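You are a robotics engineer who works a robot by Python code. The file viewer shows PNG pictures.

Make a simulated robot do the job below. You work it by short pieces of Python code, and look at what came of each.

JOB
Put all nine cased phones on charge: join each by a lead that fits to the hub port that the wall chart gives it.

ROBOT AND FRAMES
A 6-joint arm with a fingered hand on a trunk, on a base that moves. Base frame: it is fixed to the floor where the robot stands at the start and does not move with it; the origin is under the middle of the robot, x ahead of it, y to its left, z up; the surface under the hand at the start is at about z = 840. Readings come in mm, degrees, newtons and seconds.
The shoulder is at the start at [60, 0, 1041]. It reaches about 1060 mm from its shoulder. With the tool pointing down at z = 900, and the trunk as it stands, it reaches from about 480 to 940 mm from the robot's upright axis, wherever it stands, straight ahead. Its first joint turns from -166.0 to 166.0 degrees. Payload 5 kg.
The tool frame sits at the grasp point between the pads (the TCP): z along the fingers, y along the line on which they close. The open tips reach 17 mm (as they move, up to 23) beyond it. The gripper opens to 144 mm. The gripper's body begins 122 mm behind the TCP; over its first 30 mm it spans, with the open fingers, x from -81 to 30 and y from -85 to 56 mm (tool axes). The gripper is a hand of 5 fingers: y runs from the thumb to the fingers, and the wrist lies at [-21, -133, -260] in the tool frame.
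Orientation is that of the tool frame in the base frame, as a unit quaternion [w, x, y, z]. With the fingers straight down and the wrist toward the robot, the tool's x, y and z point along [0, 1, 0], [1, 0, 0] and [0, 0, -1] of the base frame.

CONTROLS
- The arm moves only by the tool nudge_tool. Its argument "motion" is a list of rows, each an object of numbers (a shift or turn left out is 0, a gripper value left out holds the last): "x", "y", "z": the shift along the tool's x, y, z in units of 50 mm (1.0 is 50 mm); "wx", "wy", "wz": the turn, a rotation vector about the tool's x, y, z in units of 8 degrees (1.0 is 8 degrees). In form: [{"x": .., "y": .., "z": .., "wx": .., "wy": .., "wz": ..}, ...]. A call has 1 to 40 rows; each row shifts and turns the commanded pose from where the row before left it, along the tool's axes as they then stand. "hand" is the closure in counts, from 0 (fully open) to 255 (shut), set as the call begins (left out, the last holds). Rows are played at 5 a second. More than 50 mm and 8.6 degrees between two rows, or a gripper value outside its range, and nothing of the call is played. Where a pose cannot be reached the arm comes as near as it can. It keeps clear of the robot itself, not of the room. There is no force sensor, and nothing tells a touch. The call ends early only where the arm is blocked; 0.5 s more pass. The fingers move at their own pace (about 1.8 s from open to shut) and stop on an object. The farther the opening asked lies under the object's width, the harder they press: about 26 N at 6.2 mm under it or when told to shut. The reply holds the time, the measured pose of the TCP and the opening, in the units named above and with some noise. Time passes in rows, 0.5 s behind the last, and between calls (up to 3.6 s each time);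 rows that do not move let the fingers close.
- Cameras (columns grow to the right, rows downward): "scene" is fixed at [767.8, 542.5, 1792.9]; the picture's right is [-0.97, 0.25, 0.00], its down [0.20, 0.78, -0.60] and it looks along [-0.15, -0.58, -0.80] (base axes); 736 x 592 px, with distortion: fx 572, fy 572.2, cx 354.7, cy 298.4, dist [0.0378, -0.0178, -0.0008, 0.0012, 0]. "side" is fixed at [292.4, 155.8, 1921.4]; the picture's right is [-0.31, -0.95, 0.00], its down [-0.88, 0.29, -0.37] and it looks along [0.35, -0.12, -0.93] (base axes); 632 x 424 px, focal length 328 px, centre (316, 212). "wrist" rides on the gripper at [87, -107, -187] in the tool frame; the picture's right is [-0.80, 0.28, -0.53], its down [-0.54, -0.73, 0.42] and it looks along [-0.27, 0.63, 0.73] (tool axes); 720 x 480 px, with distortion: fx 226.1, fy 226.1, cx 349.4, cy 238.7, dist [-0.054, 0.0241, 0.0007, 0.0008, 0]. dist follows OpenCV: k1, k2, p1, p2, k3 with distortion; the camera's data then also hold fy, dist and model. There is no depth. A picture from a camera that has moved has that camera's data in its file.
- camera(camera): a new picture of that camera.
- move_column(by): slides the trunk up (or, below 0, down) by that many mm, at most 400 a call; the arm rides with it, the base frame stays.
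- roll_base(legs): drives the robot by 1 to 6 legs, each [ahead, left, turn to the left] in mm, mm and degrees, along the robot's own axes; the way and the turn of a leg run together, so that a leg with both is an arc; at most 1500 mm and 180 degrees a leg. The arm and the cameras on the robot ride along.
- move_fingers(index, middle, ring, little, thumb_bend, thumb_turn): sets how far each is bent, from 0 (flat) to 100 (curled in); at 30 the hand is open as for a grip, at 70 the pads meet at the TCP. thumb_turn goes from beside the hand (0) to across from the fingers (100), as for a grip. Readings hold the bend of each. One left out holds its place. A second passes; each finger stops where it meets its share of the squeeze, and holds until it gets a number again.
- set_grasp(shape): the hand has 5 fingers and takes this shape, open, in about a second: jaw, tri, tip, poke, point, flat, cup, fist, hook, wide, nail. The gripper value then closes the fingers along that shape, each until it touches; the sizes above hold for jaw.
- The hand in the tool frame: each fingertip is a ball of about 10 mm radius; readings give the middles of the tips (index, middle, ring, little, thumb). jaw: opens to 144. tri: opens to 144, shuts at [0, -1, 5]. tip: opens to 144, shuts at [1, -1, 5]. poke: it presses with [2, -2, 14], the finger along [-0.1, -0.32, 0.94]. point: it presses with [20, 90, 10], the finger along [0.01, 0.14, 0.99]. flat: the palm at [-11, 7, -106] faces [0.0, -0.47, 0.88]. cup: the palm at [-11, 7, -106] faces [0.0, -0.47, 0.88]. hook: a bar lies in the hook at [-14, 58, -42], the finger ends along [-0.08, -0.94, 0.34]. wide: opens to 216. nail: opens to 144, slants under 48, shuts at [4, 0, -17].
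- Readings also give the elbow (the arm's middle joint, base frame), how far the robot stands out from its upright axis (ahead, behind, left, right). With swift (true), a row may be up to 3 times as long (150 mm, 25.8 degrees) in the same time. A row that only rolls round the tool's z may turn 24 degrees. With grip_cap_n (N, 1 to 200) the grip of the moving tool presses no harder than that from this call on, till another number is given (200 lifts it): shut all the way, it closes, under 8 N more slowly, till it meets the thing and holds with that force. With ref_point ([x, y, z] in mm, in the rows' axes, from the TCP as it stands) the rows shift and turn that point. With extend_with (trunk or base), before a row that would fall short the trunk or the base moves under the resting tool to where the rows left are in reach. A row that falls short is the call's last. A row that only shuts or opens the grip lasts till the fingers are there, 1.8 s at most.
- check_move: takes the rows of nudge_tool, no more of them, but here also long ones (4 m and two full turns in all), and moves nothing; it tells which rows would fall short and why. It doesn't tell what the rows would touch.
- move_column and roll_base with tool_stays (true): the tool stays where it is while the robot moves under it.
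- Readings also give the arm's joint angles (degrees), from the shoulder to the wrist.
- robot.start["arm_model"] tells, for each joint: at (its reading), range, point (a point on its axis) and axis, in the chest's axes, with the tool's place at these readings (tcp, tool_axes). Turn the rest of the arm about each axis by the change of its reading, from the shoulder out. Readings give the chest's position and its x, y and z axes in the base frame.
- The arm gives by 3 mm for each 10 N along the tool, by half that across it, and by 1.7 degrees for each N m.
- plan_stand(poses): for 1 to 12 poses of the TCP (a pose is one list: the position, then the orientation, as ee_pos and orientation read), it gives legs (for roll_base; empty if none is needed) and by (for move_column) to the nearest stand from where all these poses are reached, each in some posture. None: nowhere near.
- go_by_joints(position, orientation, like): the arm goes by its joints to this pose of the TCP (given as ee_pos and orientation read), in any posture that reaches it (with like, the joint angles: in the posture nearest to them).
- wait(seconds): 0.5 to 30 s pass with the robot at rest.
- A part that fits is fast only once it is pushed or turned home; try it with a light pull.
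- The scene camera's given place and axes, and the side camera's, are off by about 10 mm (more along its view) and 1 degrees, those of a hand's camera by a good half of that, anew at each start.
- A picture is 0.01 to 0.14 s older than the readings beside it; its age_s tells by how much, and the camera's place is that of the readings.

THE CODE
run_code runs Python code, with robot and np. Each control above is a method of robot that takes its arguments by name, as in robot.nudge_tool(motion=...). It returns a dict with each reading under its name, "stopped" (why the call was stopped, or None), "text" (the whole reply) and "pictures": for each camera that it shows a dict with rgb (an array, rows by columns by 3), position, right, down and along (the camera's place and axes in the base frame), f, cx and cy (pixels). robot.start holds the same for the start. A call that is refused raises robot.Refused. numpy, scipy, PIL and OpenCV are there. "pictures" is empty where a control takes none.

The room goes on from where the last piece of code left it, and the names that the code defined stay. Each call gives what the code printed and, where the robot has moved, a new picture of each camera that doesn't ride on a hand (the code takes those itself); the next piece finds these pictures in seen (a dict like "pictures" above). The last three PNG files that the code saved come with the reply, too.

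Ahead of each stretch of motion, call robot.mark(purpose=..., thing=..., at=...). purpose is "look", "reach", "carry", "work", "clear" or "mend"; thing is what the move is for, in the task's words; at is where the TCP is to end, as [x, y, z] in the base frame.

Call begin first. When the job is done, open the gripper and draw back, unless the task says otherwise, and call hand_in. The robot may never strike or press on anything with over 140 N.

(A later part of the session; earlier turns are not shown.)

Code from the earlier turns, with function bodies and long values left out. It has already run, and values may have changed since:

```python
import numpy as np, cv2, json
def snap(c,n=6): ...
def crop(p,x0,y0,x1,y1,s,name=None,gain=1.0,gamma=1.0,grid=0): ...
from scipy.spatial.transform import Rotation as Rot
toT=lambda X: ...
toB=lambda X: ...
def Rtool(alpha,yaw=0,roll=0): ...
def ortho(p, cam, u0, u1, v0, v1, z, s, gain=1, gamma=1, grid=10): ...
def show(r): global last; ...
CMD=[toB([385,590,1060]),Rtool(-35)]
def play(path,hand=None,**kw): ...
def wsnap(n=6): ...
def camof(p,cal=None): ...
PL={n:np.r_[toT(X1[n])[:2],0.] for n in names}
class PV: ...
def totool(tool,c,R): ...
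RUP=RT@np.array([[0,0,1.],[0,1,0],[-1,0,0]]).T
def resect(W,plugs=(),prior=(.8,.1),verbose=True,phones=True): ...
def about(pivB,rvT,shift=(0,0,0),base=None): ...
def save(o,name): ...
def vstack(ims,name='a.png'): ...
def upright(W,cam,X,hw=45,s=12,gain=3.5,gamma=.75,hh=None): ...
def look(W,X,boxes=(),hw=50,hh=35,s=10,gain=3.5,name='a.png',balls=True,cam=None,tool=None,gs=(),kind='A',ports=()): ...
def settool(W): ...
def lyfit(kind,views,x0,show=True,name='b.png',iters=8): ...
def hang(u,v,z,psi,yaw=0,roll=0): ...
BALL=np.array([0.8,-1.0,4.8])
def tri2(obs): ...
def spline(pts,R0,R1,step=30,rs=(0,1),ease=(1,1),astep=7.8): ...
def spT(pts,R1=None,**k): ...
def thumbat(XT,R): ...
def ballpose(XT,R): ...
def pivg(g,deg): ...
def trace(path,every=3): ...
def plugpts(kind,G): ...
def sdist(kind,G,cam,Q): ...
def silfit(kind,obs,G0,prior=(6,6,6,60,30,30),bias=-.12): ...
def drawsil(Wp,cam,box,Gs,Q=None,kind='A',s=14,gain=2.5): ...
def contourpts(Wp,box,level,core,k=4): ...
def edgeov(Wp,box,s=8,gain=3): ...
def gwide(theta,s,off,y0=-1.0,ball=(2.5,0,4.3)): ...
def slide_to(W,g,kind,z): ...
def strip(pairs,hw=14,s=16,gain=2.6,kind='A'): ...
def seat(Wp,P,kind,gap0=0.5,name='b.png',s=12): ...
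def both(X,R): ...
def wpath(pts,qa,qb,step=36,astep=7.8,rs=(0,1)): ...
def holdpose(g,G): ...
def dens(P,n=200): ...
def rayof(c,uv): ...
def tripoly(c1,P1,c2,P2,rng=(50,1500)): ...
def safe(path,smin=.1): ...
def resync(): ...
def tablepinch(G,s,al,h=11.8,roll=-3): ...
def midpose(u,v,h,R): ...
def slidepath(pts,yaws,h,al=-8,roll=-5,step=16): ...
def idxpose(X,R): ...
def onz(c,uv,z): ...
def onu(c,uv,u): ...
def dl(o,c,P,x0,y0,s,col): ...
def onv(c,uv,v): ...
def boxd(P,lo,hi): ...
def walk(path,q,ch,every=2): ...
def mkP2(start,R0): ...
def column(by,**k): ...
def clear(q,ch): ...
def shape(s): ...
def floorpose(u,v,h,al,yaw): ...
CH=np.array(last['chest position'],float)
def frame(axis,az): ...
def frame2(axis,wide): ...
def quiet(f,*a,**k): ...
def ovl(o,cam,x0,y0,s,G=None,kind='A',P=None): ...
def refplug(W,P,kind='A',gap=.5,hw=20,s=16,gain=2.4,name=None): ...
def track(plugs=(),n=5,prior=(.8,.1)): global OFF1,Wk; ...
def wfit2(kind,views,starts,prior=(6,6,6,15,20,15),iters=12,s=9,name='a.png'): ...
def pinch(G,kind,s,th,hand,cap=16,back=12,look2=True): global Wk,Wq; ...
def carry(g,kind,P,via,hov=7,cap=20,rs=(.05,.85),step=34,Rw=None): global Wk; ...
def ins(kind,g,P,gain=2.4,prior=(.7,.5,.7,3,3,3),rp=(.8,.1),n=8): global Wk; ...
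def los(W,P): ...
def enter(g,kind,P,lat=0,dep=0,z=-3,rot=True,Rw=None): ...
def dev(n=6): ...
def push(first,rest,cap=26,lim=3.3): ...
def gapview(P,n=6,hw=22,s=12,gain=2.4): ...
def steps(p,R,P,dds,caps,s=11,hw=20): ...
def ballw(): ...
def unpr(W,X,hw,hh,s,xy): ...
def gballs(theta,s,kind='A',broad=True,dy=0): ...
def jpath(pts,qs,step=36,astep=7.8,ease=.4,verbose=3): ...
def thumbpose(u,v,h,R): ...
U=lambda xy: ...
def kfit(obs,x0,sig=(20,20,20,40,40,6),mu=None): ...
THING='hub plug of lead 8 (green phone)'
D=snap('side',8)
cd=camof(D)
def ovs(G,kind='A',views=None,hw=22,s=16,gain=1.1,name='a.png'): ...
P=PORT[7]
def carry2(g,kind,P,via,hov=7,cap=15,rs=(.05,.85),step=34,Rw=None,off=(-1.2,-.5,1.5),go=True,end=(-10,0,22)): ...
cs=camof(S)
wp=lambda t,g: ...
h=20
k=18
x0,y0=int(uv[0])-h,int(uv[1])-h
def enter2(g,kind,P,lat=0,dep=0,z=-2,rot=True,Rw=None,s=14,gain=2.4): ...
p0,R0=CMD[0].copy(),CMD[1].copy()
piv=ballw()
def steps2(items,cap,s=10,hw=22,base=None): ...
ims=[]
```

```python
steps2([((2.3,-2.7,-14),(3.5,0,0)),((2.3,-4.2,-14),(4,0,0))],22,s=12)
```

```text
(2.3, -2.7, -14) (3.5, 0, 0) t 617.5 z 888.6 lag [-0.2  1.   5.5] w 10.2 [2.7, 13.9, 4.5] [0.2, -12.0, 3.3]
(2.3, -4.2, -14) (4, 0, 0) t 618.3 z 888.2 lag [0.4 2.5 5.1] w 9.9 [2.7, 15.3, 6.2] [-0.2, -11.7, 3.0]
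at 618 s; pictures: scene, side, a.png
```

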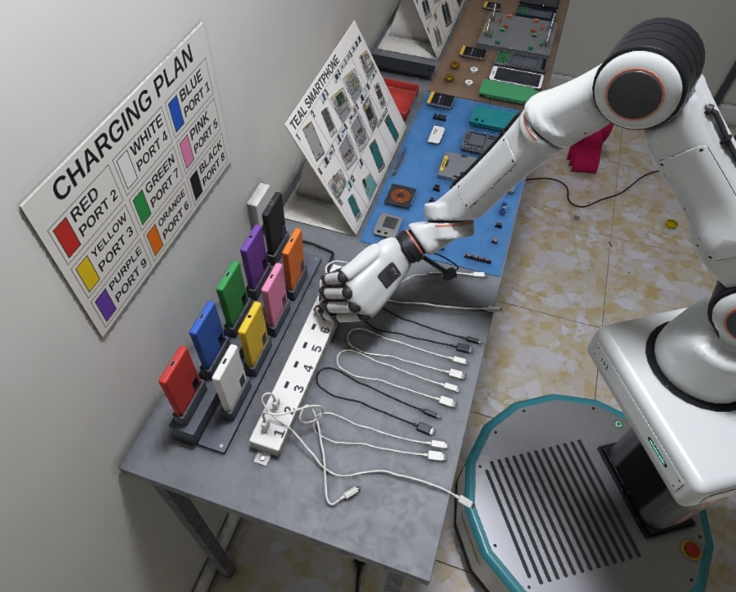

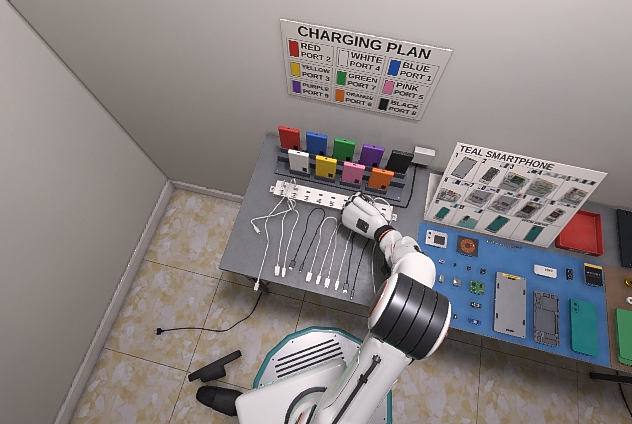

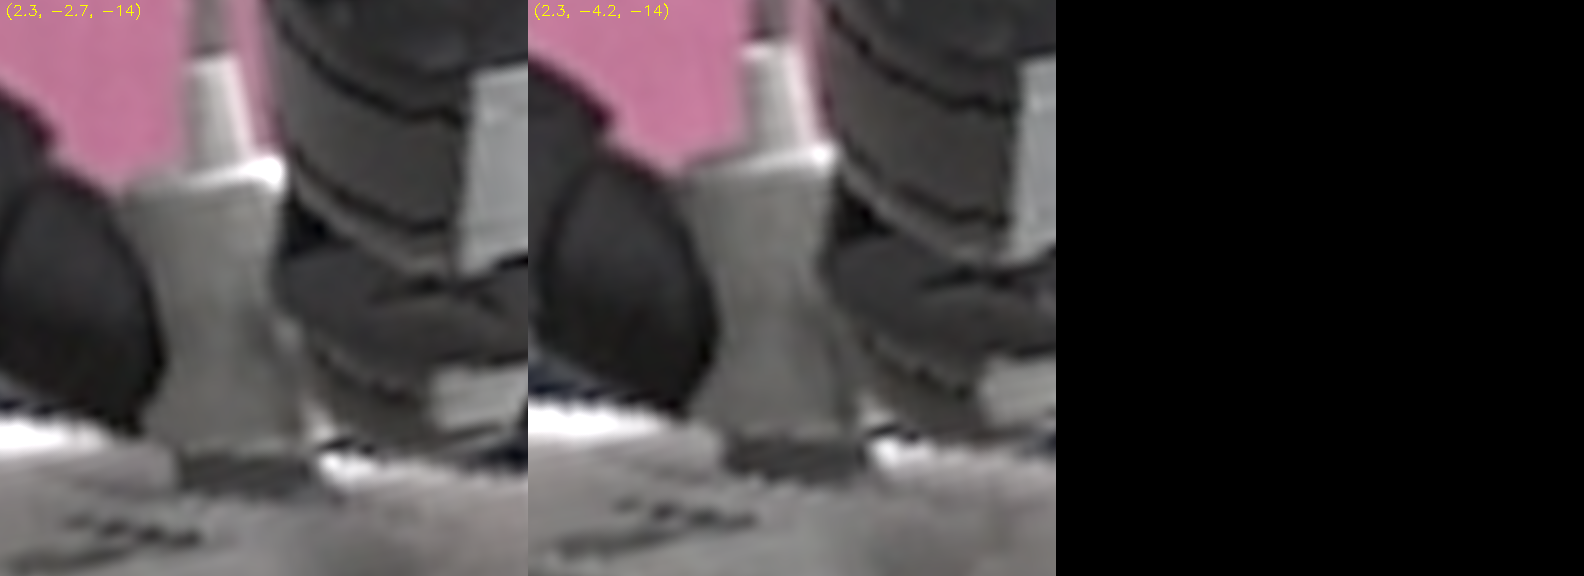

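```python
Wk=wsnap(12); resect(Wk)
S=snap('scene',12)
Gup=(P+[0,0,12+3.5],RUP)
look(Wk,P+[0,0,18],hw=26,hh=28,s=13,gain=2.8,gs=[totool(Wk['tool'],*Gup)],tool=Wk['tool'],cam=Wk['camr'],ports=[P],name='b.png')
o=crop(S,x0,y0,x0+2*h,y0+2*h,k,gain=1.6,grid=5); o2=ovl(o.copy(),cs,x0,y0,k,Gup,'A',P); save(np.hstack([o,o2]),'c.png')
ft=np.array(last['fingertips']); print([toT(Wk['tool'][0]+Wk['tool'][1]@ft[i]-P).round(1) for i in (0,4)])
```

```text
resect n 12 3 cost 54/76 d [-0.009 -0.621  0.44   0.016  0.049 -0.064] tool [633.597 243.667 888.766] -cmd [0.381 2.499 5.689] rot [ 0.336 -0.398  0.252]
[array([ 2.4, 12.3, 12.5]), array([  1. , -14.9,  15.2])]
at 618 s; pictures: b.png, c.png
```

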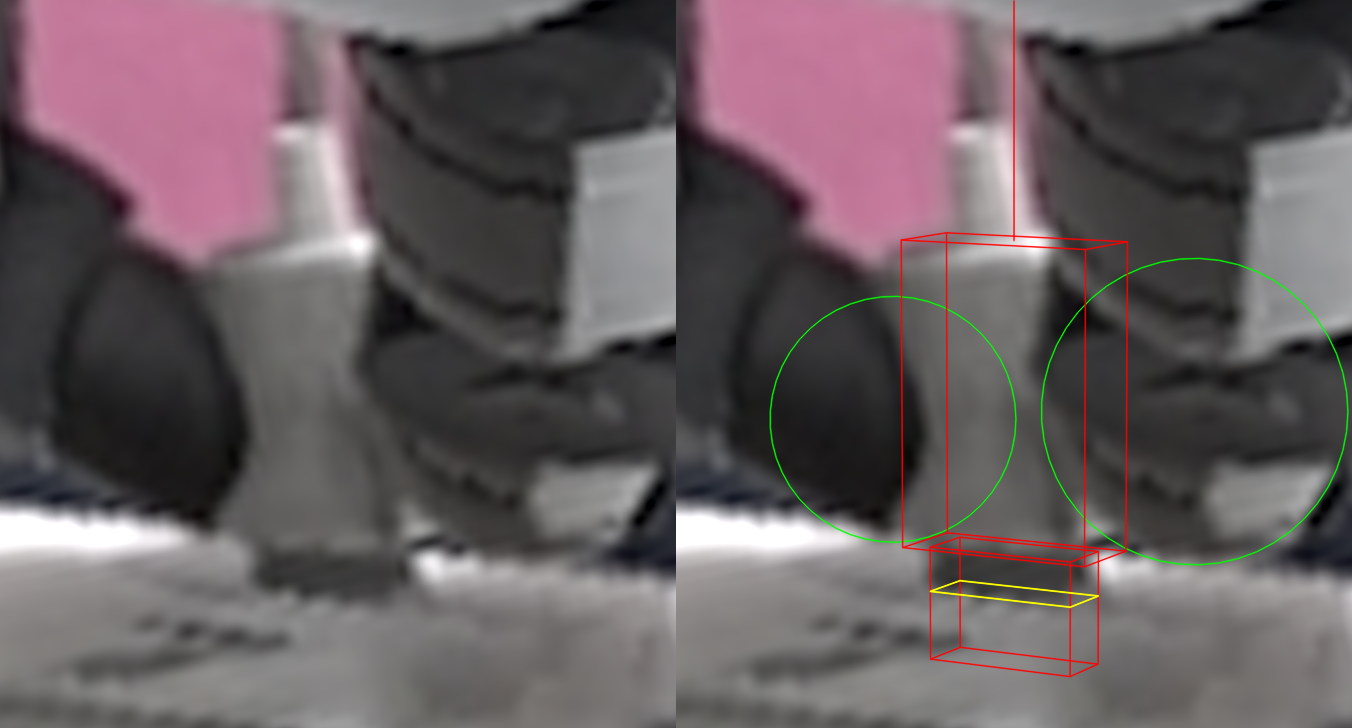

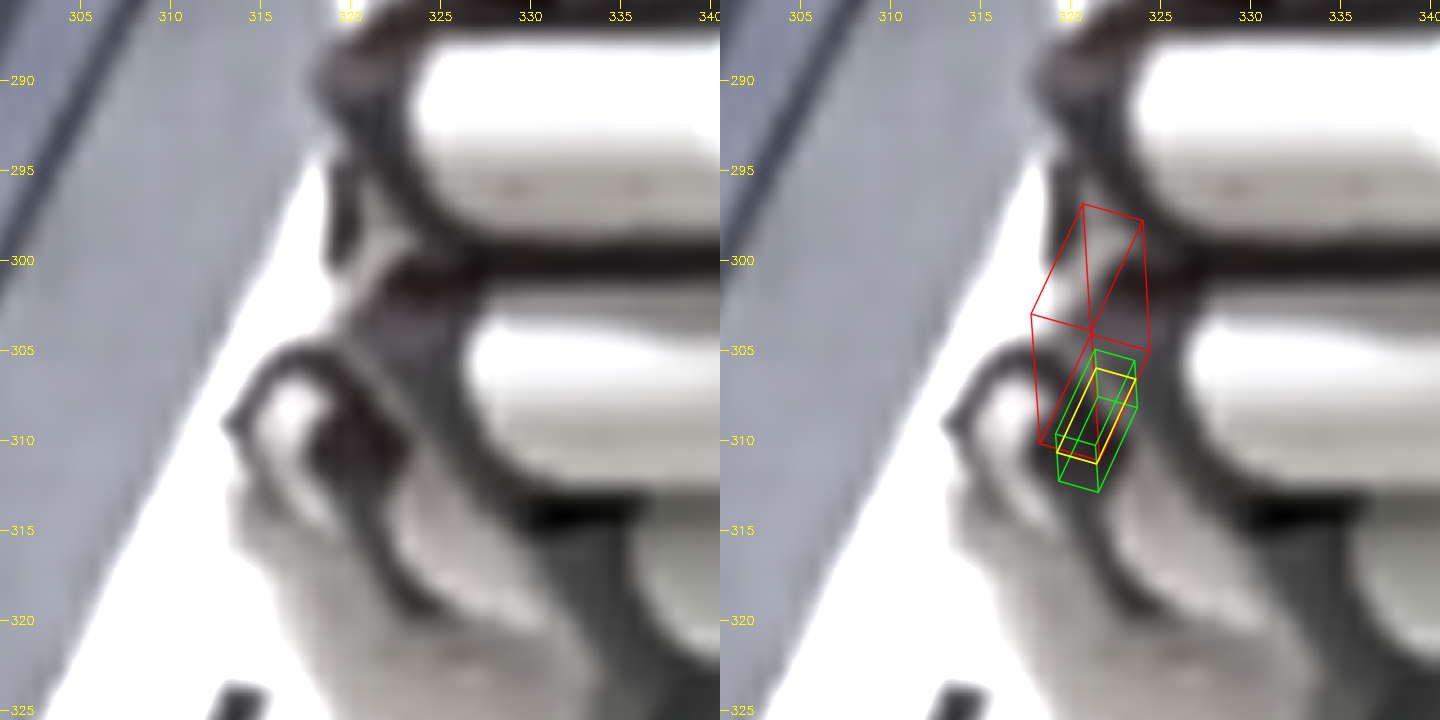

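```python
robot.mark(purpose='mend',thing=THING,at=list(P+[0,0,28]))
a=about(piv,(3,0,0),(1.8,-1.5,-8.5),(p0,R0)); b=about(piv,(1,0,0),(1.2,-.3,-3),(p0,R0)); c=about(piv,(0,0,0),(1.0,0,-.5),(p0,R0))
play([a],hand=255,grip_cap_n=8)
play([a,a,b,c],hand=219)
Wk=wsnap(12); resect(Wk); S=snap('scene',12)
look(Wk,P+[0,0,18],hw=26,hh=28,s=13,gain=2.8,gs=[totool(Wk['tool'],*Gup)],tool=Wk['tool'],cam=Wk['camr'],ports=[P],name='b.png')
o=crop(S,x0,y0,x0+2*h,y0+2*h,k,gain=1.6,grid=5); o2=ovl(o.copy(),cs,x0,y0,k,Gup,'A',P); save(np.hstack([o,o2]),'c.png')
ft=np.array(last['fingertips']); print([toT(Wk['tool'][0]+Wk['tool'][1]@ft[i]-P).round(1) for i in (0,4)])
```

```text
t 618.9 T [633.449 243.965 889.1  ] alpha 52.8 y [0.027 0.999 0.034] w 10.4 stop None q [47.6, 40.0, 0.0, 114.7, -56.4, -60.4, -20.5] chest [50.1, 201.5, 1169.0]
   n 1 cmd [632.716 243.928 888.58 ] meas-cmd [0.732 0.037 0.52 ] rot [ 0.107 -0.008 -0.011] tips [0.7, 14.2, 4.9] [1.9, -14.2, 4.4]
t 621.0 T [631.721 245.348 894.6  ] alpha 52.6 y [ 0.026  0.999 -0.019] w 20.0 stop None q [46.2, 37.8, 0.0, 116.0, -57.0, -56.4, -22.5] chest [50.1, 201.5, 1169.2]
   n 4 cmd [631.916 245.606 896.58 ] meas-cmd [-0.196 -0.257 -1.98 ] rot [ 0.115  0.217 -0.006] tips [1.8, 19.9, 6.3] [-0.7, -23.0, 3.4]
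resect n 14 3 cost 57/92 d [ 1.502  1.422 -0.049  0.16   0.097  0.148] tool [631.918 245.772 895.83 ] -cmd [ 0.001  0.166 -0.75 ] rot [0.138 0.254 0.104]
[array([ 1.4, 18.5, 19. ]), array([ -0.4, -24.3,  23.5])]
at 621 s; pictures: scene, side, b.png, c.png
```

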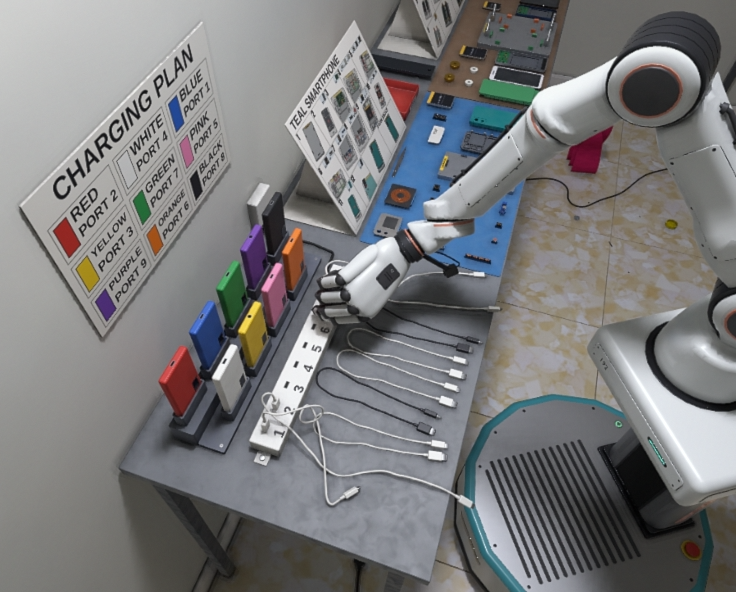

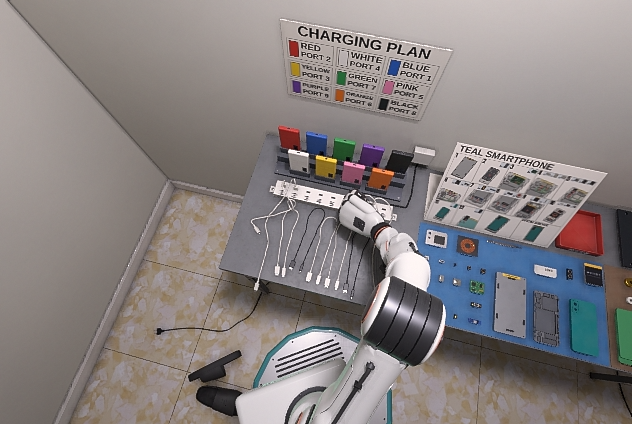

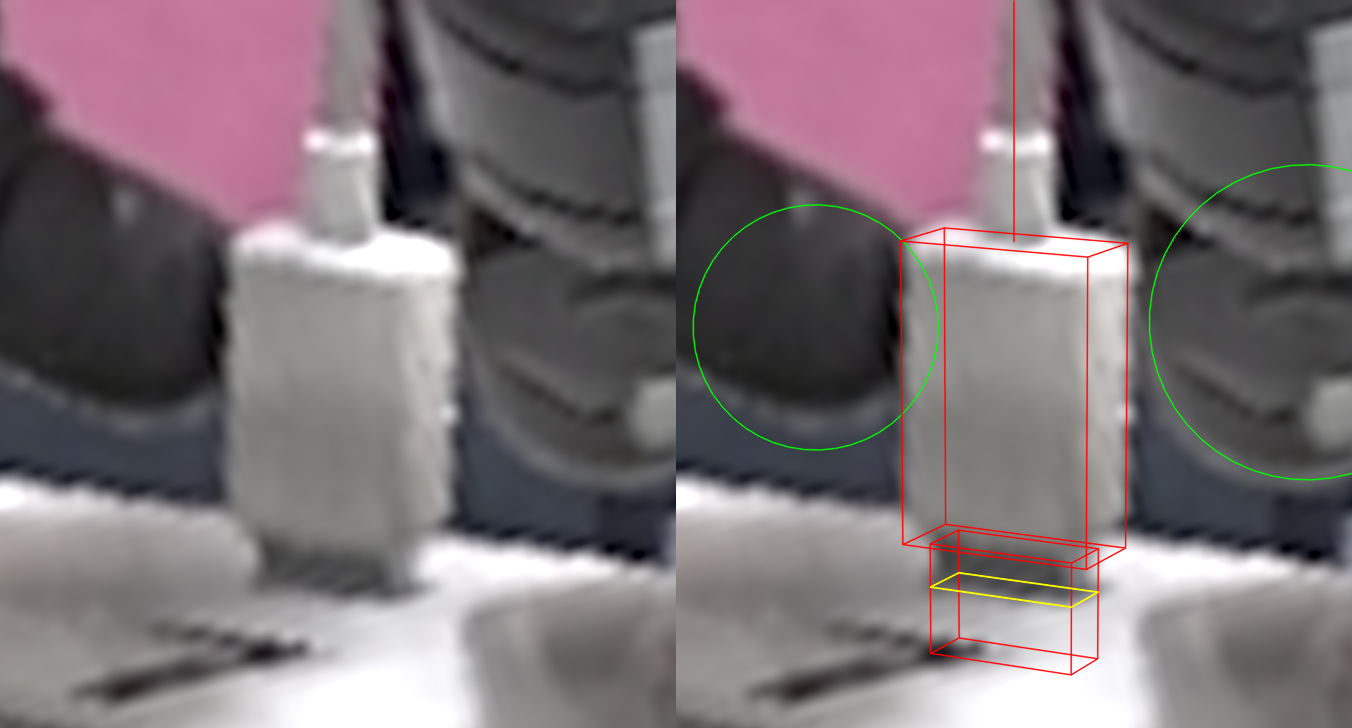

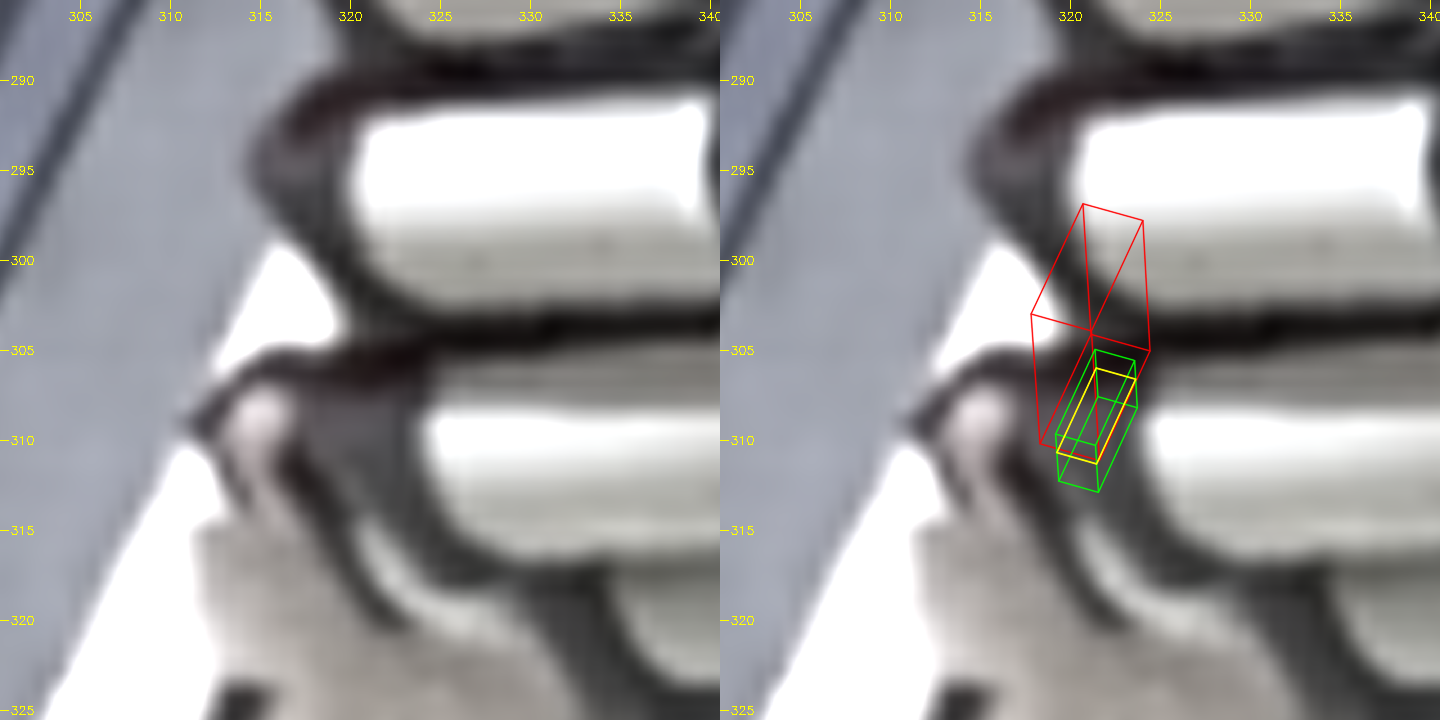

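```python
OFF1=np.array([0.1,0.2,-.3])
def ballpose(X,R): return X-R@BALL-toB(OFF1),R
Rs=Rot.from_rotvec(toB([np.radians(3),0,0])).as_matrix()@R0
top=ballpose(P+toB([0,-.8,37]),Rs)
play([((CMD[0]+top[0])/2,Rs),top],hand=219)
robot.mark(purpose='work',thing=THING,at=list(top[0]+[0,0,-13]))
p0,R0=top; piv=P+toB([0,-.8,37])
play([top,(top[0]+[0,0,-2],Rs)],hand=248,grip_cap_n=22)
def steps2(items,cap,s=10,hw=22,base=None,hand=255,zc=16):
    ims=[]
    for sh,rv in items:
        pp=about(piv,rv,sh,base or (p0,R0)); quiet(play,[pp],hand=hand,grip_cap_n=cap)
        w=wsnap(6); quiet(resect,w); im=upright(w,w['camr'],P+[0,0,zc],hw=hw,hh=24,s=s,gain=2.8)[0]; cv2.putText(im,str(sh),(5,15),0,.5,(255,255,0),1); ims.append(im)
        print(sh,rv,'t',last['t'],'z %.1f'%w['tool'][0][2],'lag',toT(w['tool'][0]-CMD[0]).round(1),'w',last['gripper_width'],last['fingertips'][0],last['fingertips'][4])
    while len(ims)%3: ims.append(ims[0]*0)
    save(np.vstack([np.hstack(ims[i:i+3]) for i in range(0,len(ims),3)]),'a.png')
steps2([((.3,0,-6),(0,0,0)),((.8,0,-10.5),(0,0,0)),((1,0,-14),(0,0,0))],22,hand=248,s=11,zc=20)
```

```text
t 621.9 T [632.383 247.087 912.1  ] alpha 52.5 y [0.027 0.999 0.035] w 20.5 stop None q [47.2, 36.7, 0.0, 115.9, -58.1, -59.3, -17.7] chest [50.1, 201.6, 1169.2]
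   n 2 cmd [631.495 246.904 912.12 ] meas-cmd [ 0.888  0.182 -0.02 ] rot [ 0.186  0.281 -0.056] tips [1.8, 19.9, 6.3] [-0.1, -21.3, 4.0]
t 623.4 T [632.64 247.61 911.7 ] alpha 52.6 y [0.026 0.999 0.037] w 3.2 stop None q [47.2, 36.9, 0.0, 115.8, -57.9, -59.5, -17.9] chest [49.8, 201.7, 1169.2]
   n 2 cmd [631.495 246.904 910.12 ] meas-cmd [1.145 0.706 1.58 ] rot [0.311 0.209 0.007] tips [2.3, 9.6, 6.3] [0.3, -13.1, 4.3]
(0.3, 0, -6) (0, 0, 0) t 624.1 z 910.4 lag [1.2 0.4 4.3] w 1.3 [1.7, 10.8, 6.1] [-1.1, -11.7, 4.2]
(0.8, 0, -10.5) (0, 0, 0) t 624.8 z 906.2 lag [1.  0.6 4.6] w 0.6 [2.2, 10.9, 6.3] [-1.1, -11.7, 4.2]
(1, 0, -14) (0, 0, 0) t 625.3 z 905.1 lag [1.6 0.4 7. ] w 0.7 [2.2, 10.9, 6.3] [-0.7, -13.9, 4.2]
at 625 s; pictures: scene, side, a.png
```

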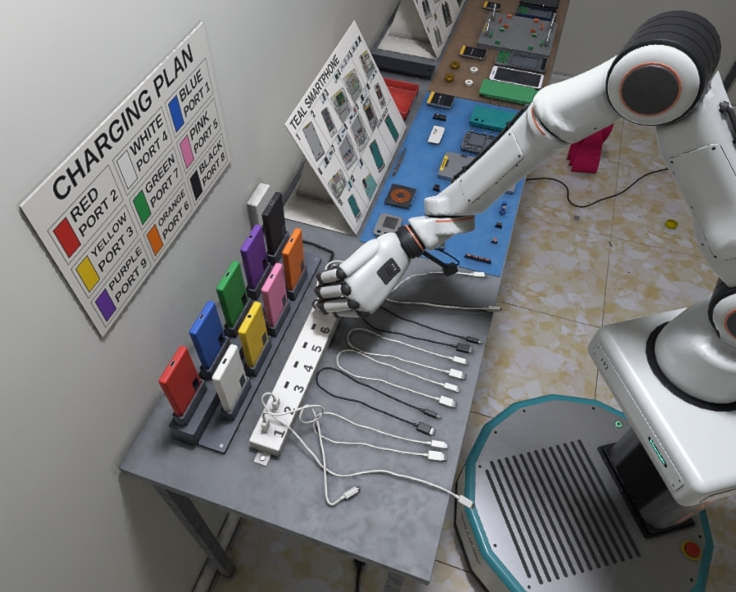

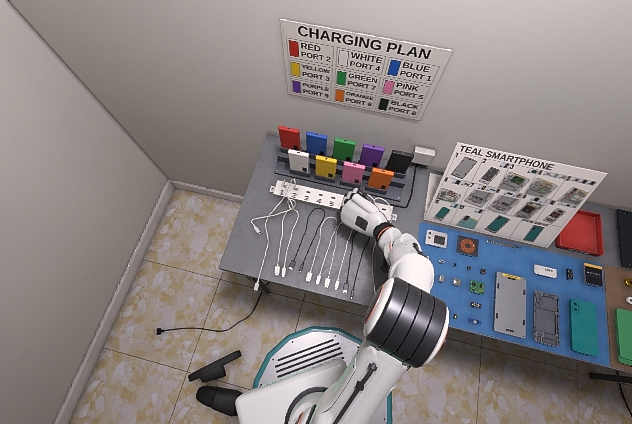

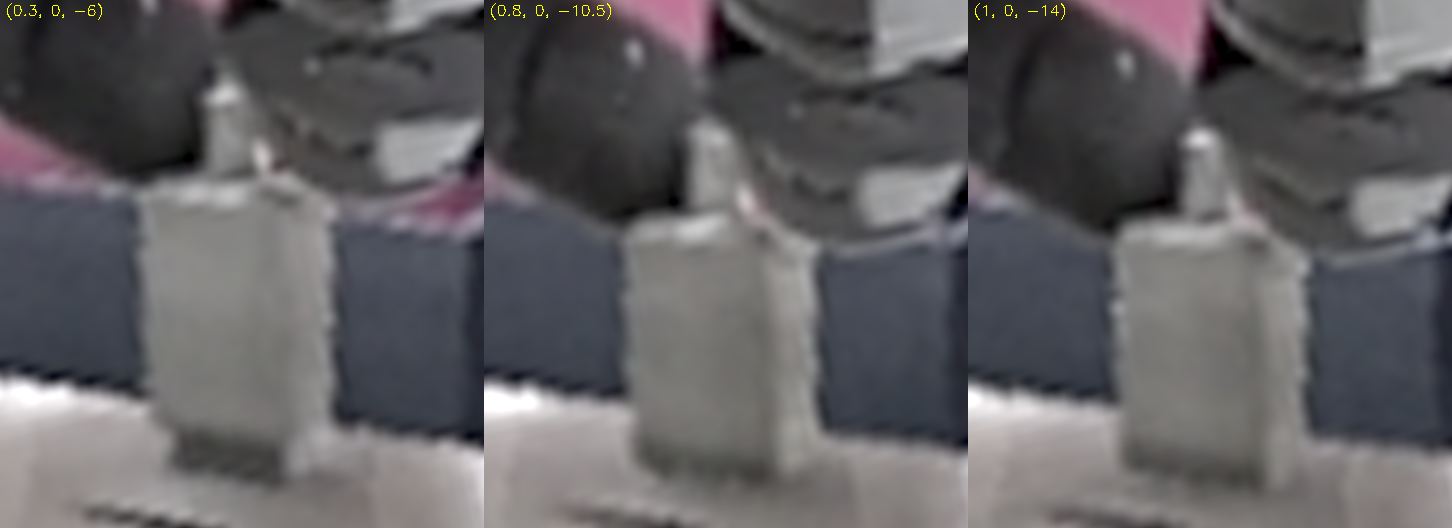

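```python
S=snap('scene',8); cs=camof(S)
PL['A7n']=lyfit('A',[(S,cs)],PL['A7'],show=False); PL['C7']=lyfit('B',[(S,cs)],np.array([333,197,0.]),name='b.png')
robot.mark(purpose='clear',thing=THING,at=list(CMD[0]+toB([-55,8,55])))
c0=CMD[0].copy(); R=CMD[1]; R2=Rtool(42,0,0)
path=[(c0+toB([-.5,0,7]),R),(c0+toB([-2,0,12]),R)]+spline([c0+toB([-2,0,12]),c0+toB([-22,2,30]),c0+toB([-60,8,58])],R,R2,step=24,ease=(1,0))
play(safe(path),hand=216)
Wr=wsnap(6); resect(Wr); S=snap('scene',6)
im=refplug(Wr,P,hw=24,s=12,name=None)
vstack([im,crop(Wr,200,150,560,400,3.2,gain=2)],'a.png')
crop(S,230,170,530,470,4,'c.png',gain=1.1)
```

```text
lyfit A [348.175 227.215   1.937] sd [0.029 0.022 0.14 ] cost 2.76
lyfit B [332.854 198.402  -3.272] sd [0.155 0.059 0.365] cost 4.15
   rows 6 jstep 7 smin 0.30 [ 47.  24. 116. -79. -60. -19.] [ 47.  38. 121. -57. -53.   3.] cam z 945
t 627.0 T [572.42 255.47 956.2 ] alpha 42.0 y [0.    1.    0.003] w 23.1 stop None q [46.9, 23.6, 0.0, 121.3, -78.7, -53.3, 3.4] chest [49.5, 202.5, 1167.9]
   n 6 cmd [572.495 254.904 956.12 ] meas-cmd [-0.075  0.566  0.08 ] rot [ 0.19   0.007 -0.026] tips [1.3, 21.0, 5.1] [0.6, -21.8, 3.2]
resect n 16 4 cost 24/125 d [ 0.362 -0.299  0.747  0.118  0.098  0.034] tool [572.924 254.057 956.283] -cmd [ 0.429 -0.847  0.163] rot [0.247 0.036 0.028]
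at 627 s; pictures: scene, side, b.png, a.png, c.png
```

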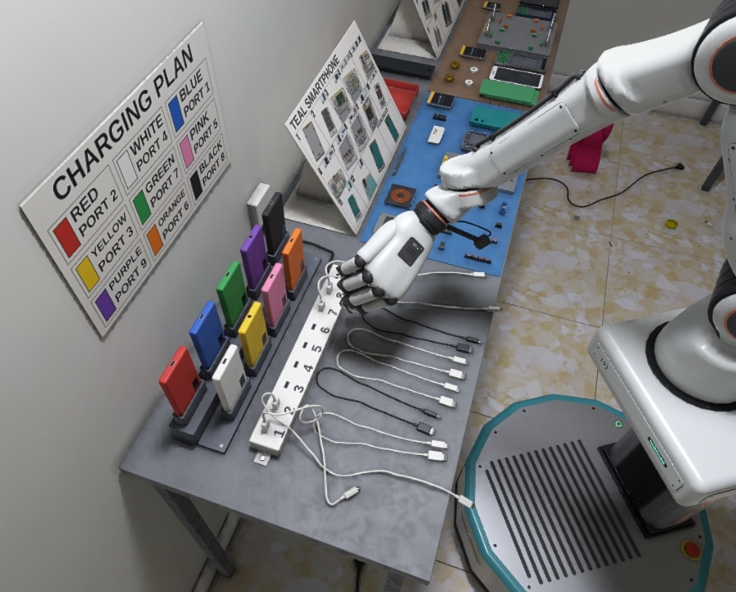

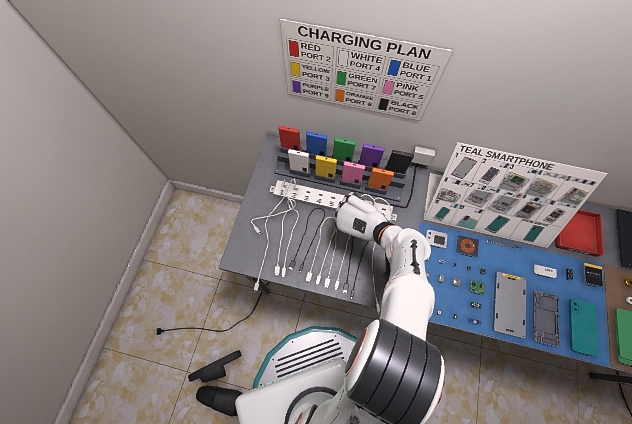

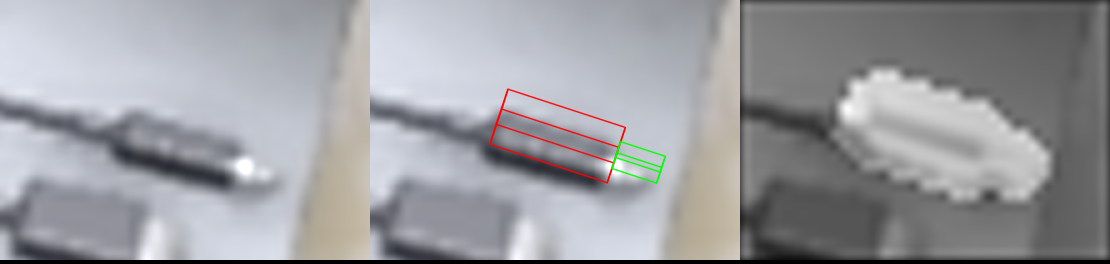

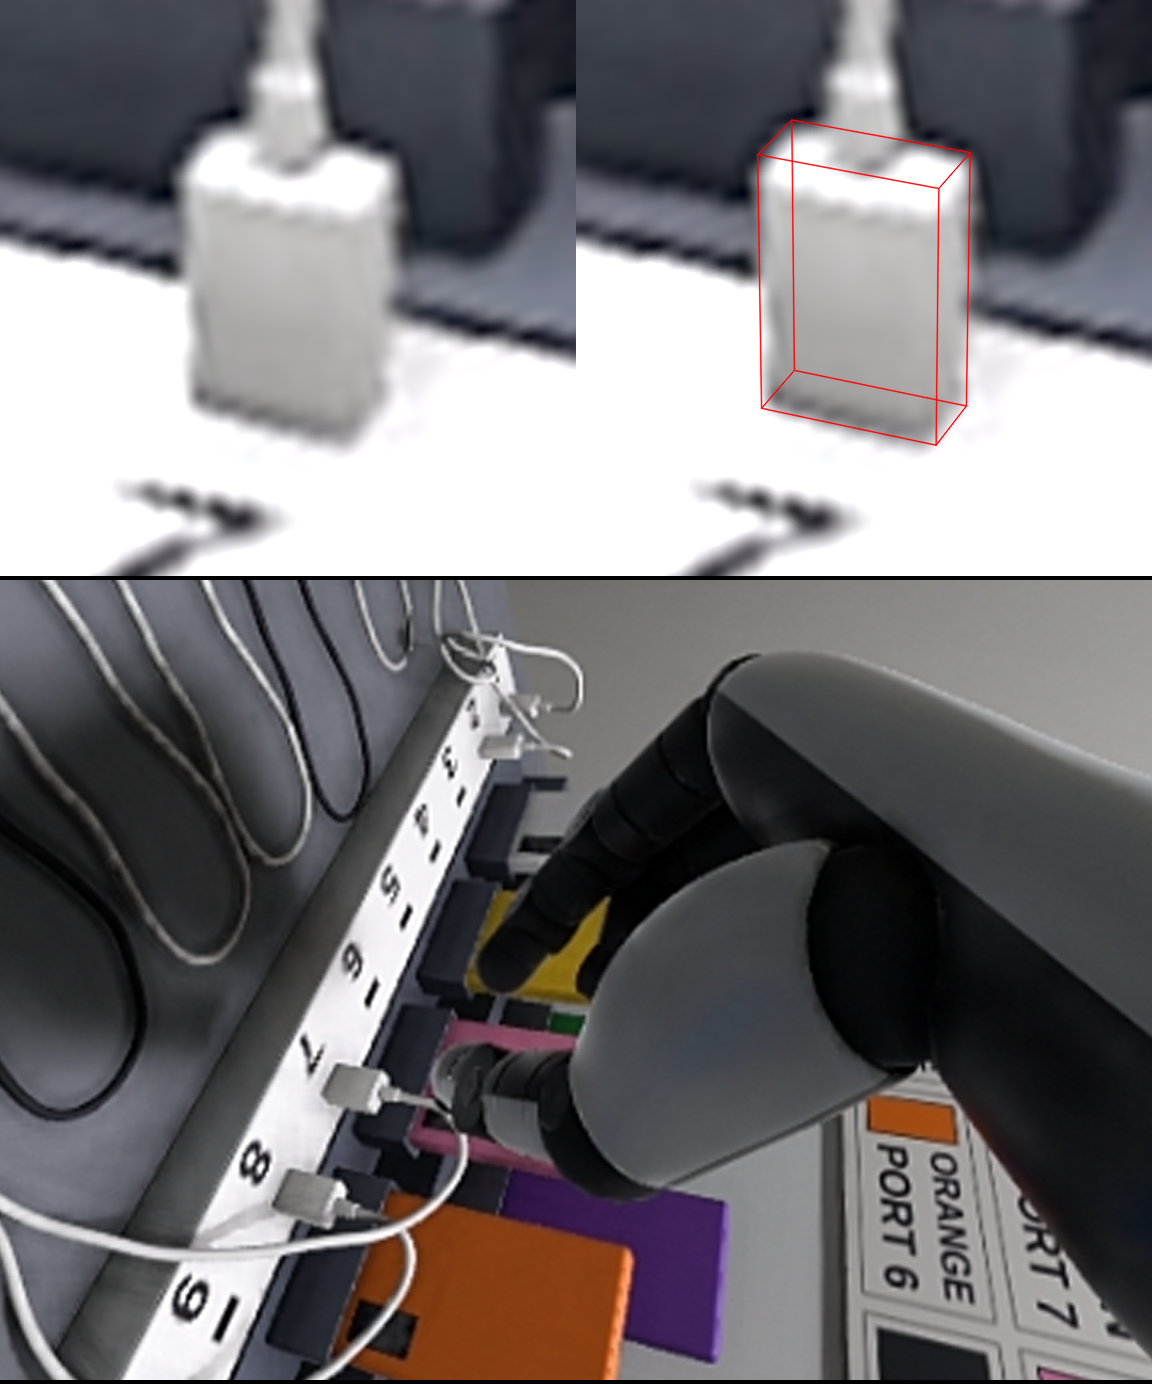

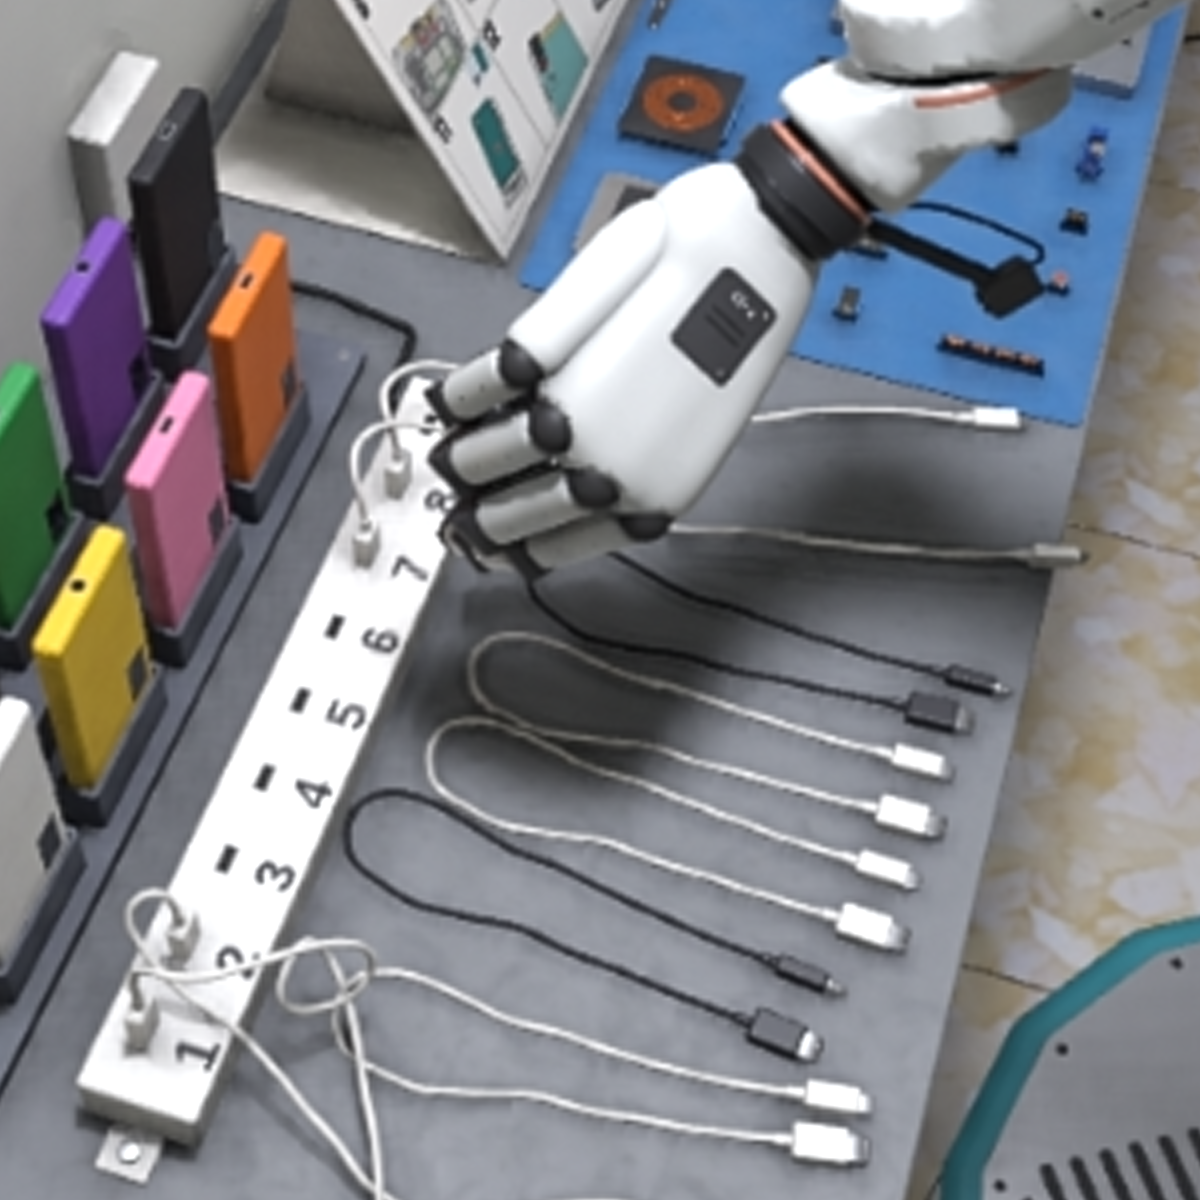

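```python
THING='hub plug of lead 7 (purple phone)'
PL['A7']=np.array([348.6,227.2,1.8]); PL['C7']=np.array([333.,200.,-3])
Rp=Rtool(-8,0,-4)
def topush(x,via,refs,back=26):
    global OFF1
    OFF1=np.array([-.9,-1.5,1.0])
    e=midpose(x[0]+back,x[1]+back*np.tan(np.radians(x[2]))+.5,21,Rp)
    path=spline([CMD[0]]+[toB(v) for v in via]+[e[0]+toB([10,0,22]),e[0]],CMD[1],Rp,step=38,rs=(0,.9))
    walk(path,last['joint angles'],CH,0)
    robot.mark(purpose='reach',thing=THING,at=list(e[0]))
    play(safe(path+[path[-1]]),hand=246)
    track(plugs=refs,n=6)
topush(PL['A7'],[(480,240,935)],['A6'])
look(Wk,toB([350,225,845]),boxes=['A7','C7','C6'],hw=55,hh=35,s=9,gain=2,tool=Wk['tool'],cam=Wk['camr'],name='a.png')
S=snap('scene',6); save(ortho(S,cs,280,700,0,330,843,2.8,gain=1.2,grid=20),'c.png')
```

```text
min {'slab': 10, 'leg': 317, 'slip': 886, 'hub': 77, 'ph': 125, 'wall': 273, 'ph2': 173, 'cords': 112, 'base': 565, 'floor': 874}
   rows 12 jstep 11 smin 0.30 [  47.   20.  116. -125.  -67.    7.] [ 48.  30. 122. -82. -53.  71.] cam z 1042
t 629.7 T [375.509 231.625 865.6  ] alpha -8.2 y [ 0.001  0.998 -0.067] w 3.8 stop None q [46.8, 30.3, 0.0, 117.3, -124.7, -64.6, 68.1] chest [49.4, 202.5, 1168.0]
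   n 12 cmd [376.663 231.341 865.603] meas-cmd [-1.154  0.284 -0.003] rot [ 0.135  0.194 -0.081] tips [1.9, 13.2, 6.6] [-0.3, -13.9, 4.1]
resect n 16 4 cost 33/123 d [-0.113  1.472  0.052 -0.033 -0.023  0.038] tool [375.768 230.755 865.223] -cmd [-0.896 -0.586 -0.379] rot [0.072 0.064 0.026]
at 630 s; pictures: scene, side, a.png, c.png
```

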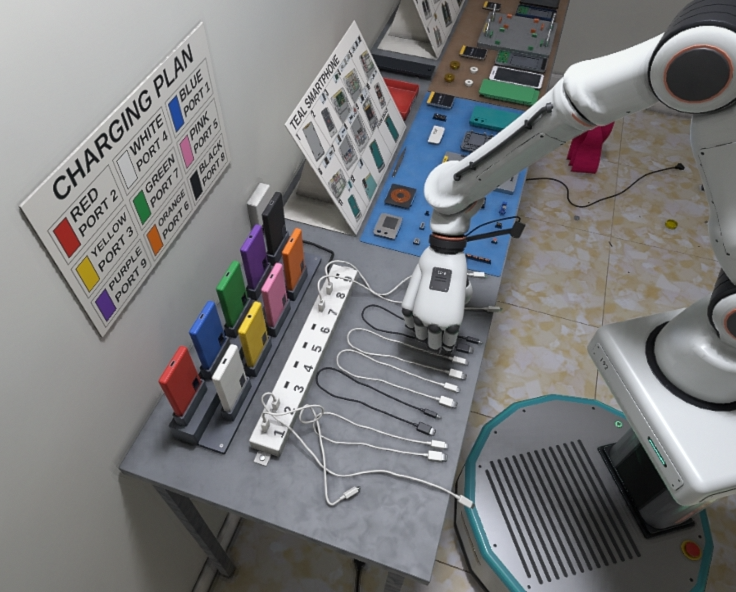

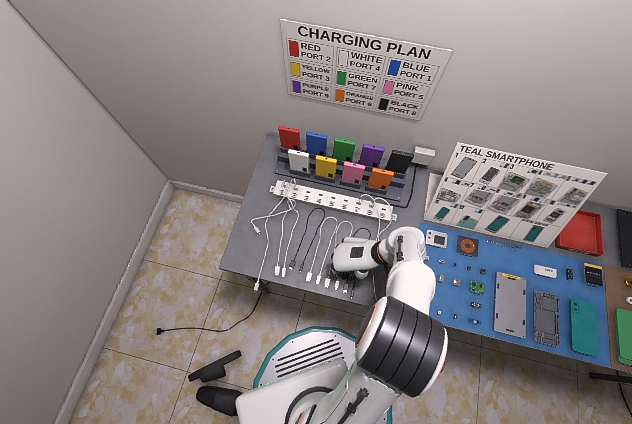

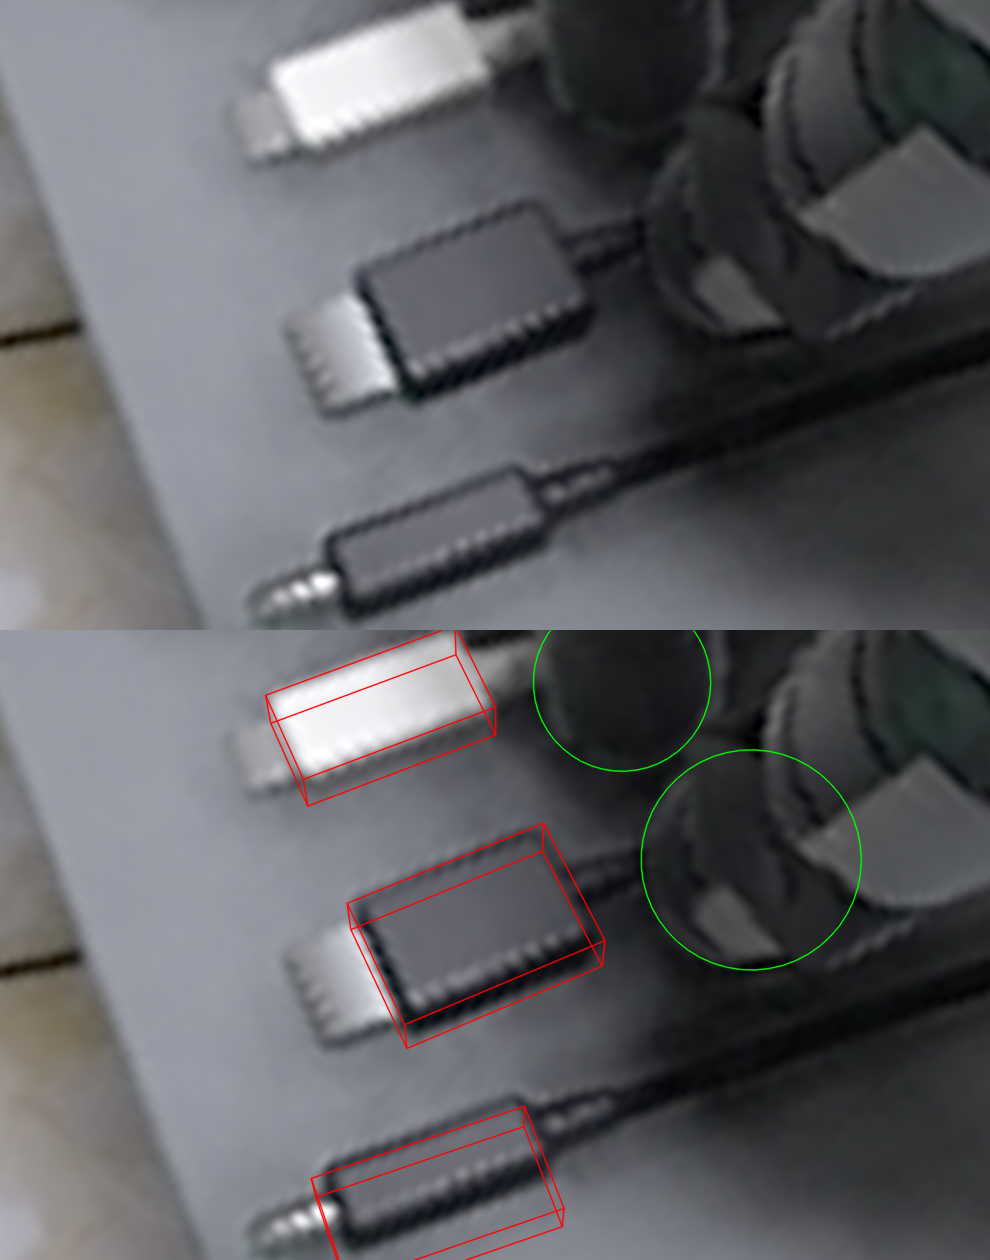

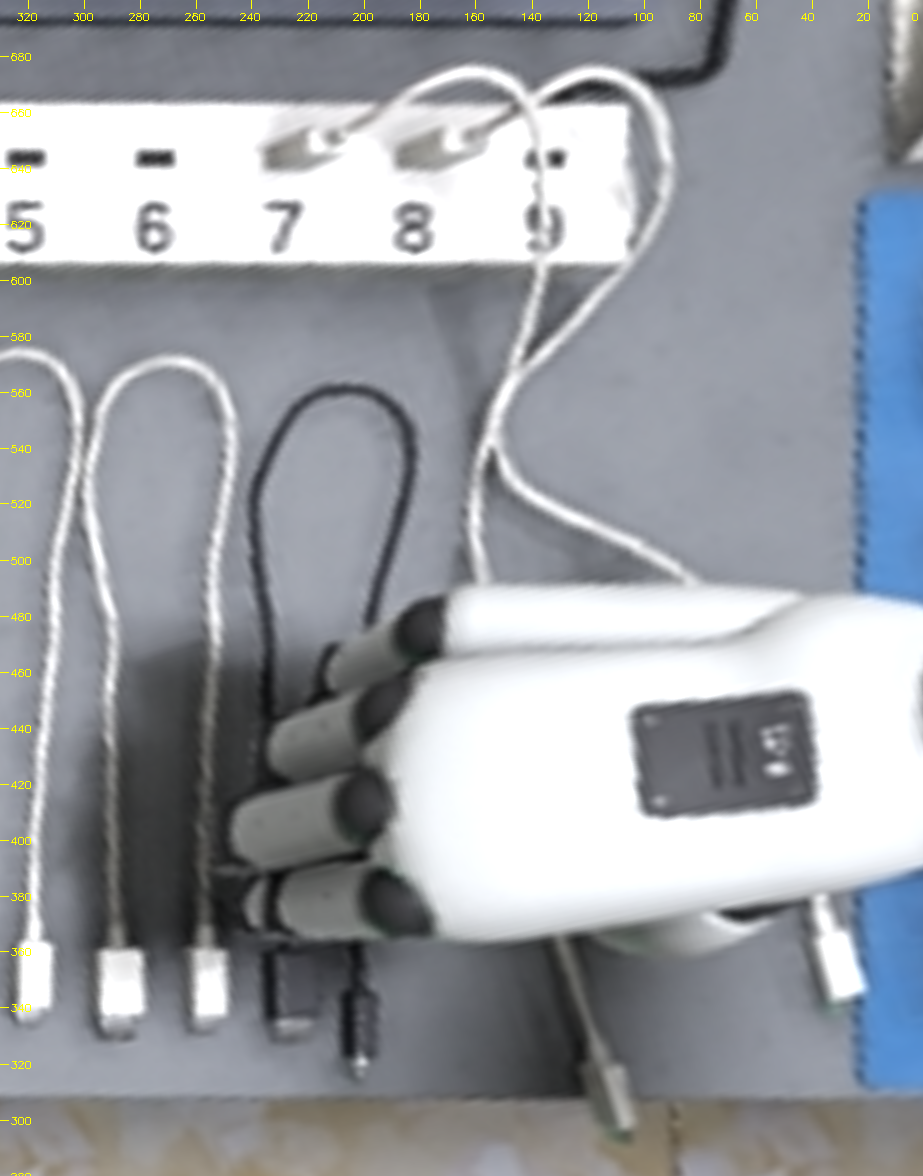

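```python
def dopush(pts,refs,h=13.6,lift=(292,24),ow=214):
    global S,cs,D,cd
    path=[midpose(*pts[0],17,Rp),midpose(*pts[0],h,Rp)]+slidepath(pts,[0]*len(pts),h,roll=-4,step=14)
    robot.mark(purpose='work',thing=THING,at=list(path[-1][0]))
    play(safe(path),hand=246)
    R1=Rtool(-16,0,0); e=midpose(pts[-1][0]+2,pts[-1][1],lift[1],R1)
    robot.mark(purpose='reach',thing=THING,at=list(e[0]))
    path=spline([CMD[0],CMD[0]+toB([2,0,5]),e[0]],CMD[1],R1,step=10,rs=(.2,1))
    play(safe(path+[path[-1]]),hand=ow)
    track(plugs=refs,n=8); S=snap('scene',8); cs=camof(S); D=snap('side',8); cd=camof(D)
dopush([(374.5,228.6),(360,229),(335,229.7),(318,231),(302,233)],['A6'])
G=hang(287,232,836.5,18); ovs(G)
look(Wk,toB([290,228,835]),hw=45,hh=35,s=9,gain=2.2,gs=[totool(Wk['tool'],*G)],tool=Wk['tool'],cam=Wk['camr'],name='b.png')
```

```text
rows 8 jstep 2 smin 0.40 [  47.   24.  117. -125.  -64.   60.] [  49.   31.  130. -125.  -59.   68.] cam z 1064
t 631.8 T [304.512 234.422 860.9  ] alpha -7.9 y [-0.001  0.998 -0.07 ] w 4.2 stop None q [48.9, 24.0, 0.0, 130.0, -124.4, -59.1, 60.3] chest [49.2, 202.7, 1168.0]
   n 8 cmd [304.059 234.91  859.582] meas-cmd [ 0.453 -0.488  1.318] rot [-0.008 -0.09   0.082] tips [1.9, 13.2, 6.6] [-0.3, -13.9, 4.1]
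   rows 3 jstep 7 smin 0.42 [  49.   26.  122. -125.  -71.   65.] [  50.   29.  127. -124.  -64.   71.] cam z 1069
t 632.6 T [306.418 233.868 871.2  ] alpha -16.1 y [ 0.001  1.    -0.004] w 22.2 stop None q [49.8, 29.1, 0.0, 122.6, -124.5, -70.9, 71.0] chest [49.3, 202.5, 1168.0]
   n 3 cmd [306.699 234.586 869.855] meas-cmd [-0.281 -0.718  1.345] rot [-0.215  0.129 -0.07 ] tips [1.6, 21.2, 6.1] [-0.1, -23.4, 3.6]
resect n 15 3 cost 11/62 d [-0.969 -1.459  0.444 -0.014  0.077  0.046] tool [305.303 233.723 871.311] -cmd [-1.396 -0.863  1.455] rot [-0.221  0.038 -0.092]
at 633 s; pictures: scene, side, a.png, b.png
```

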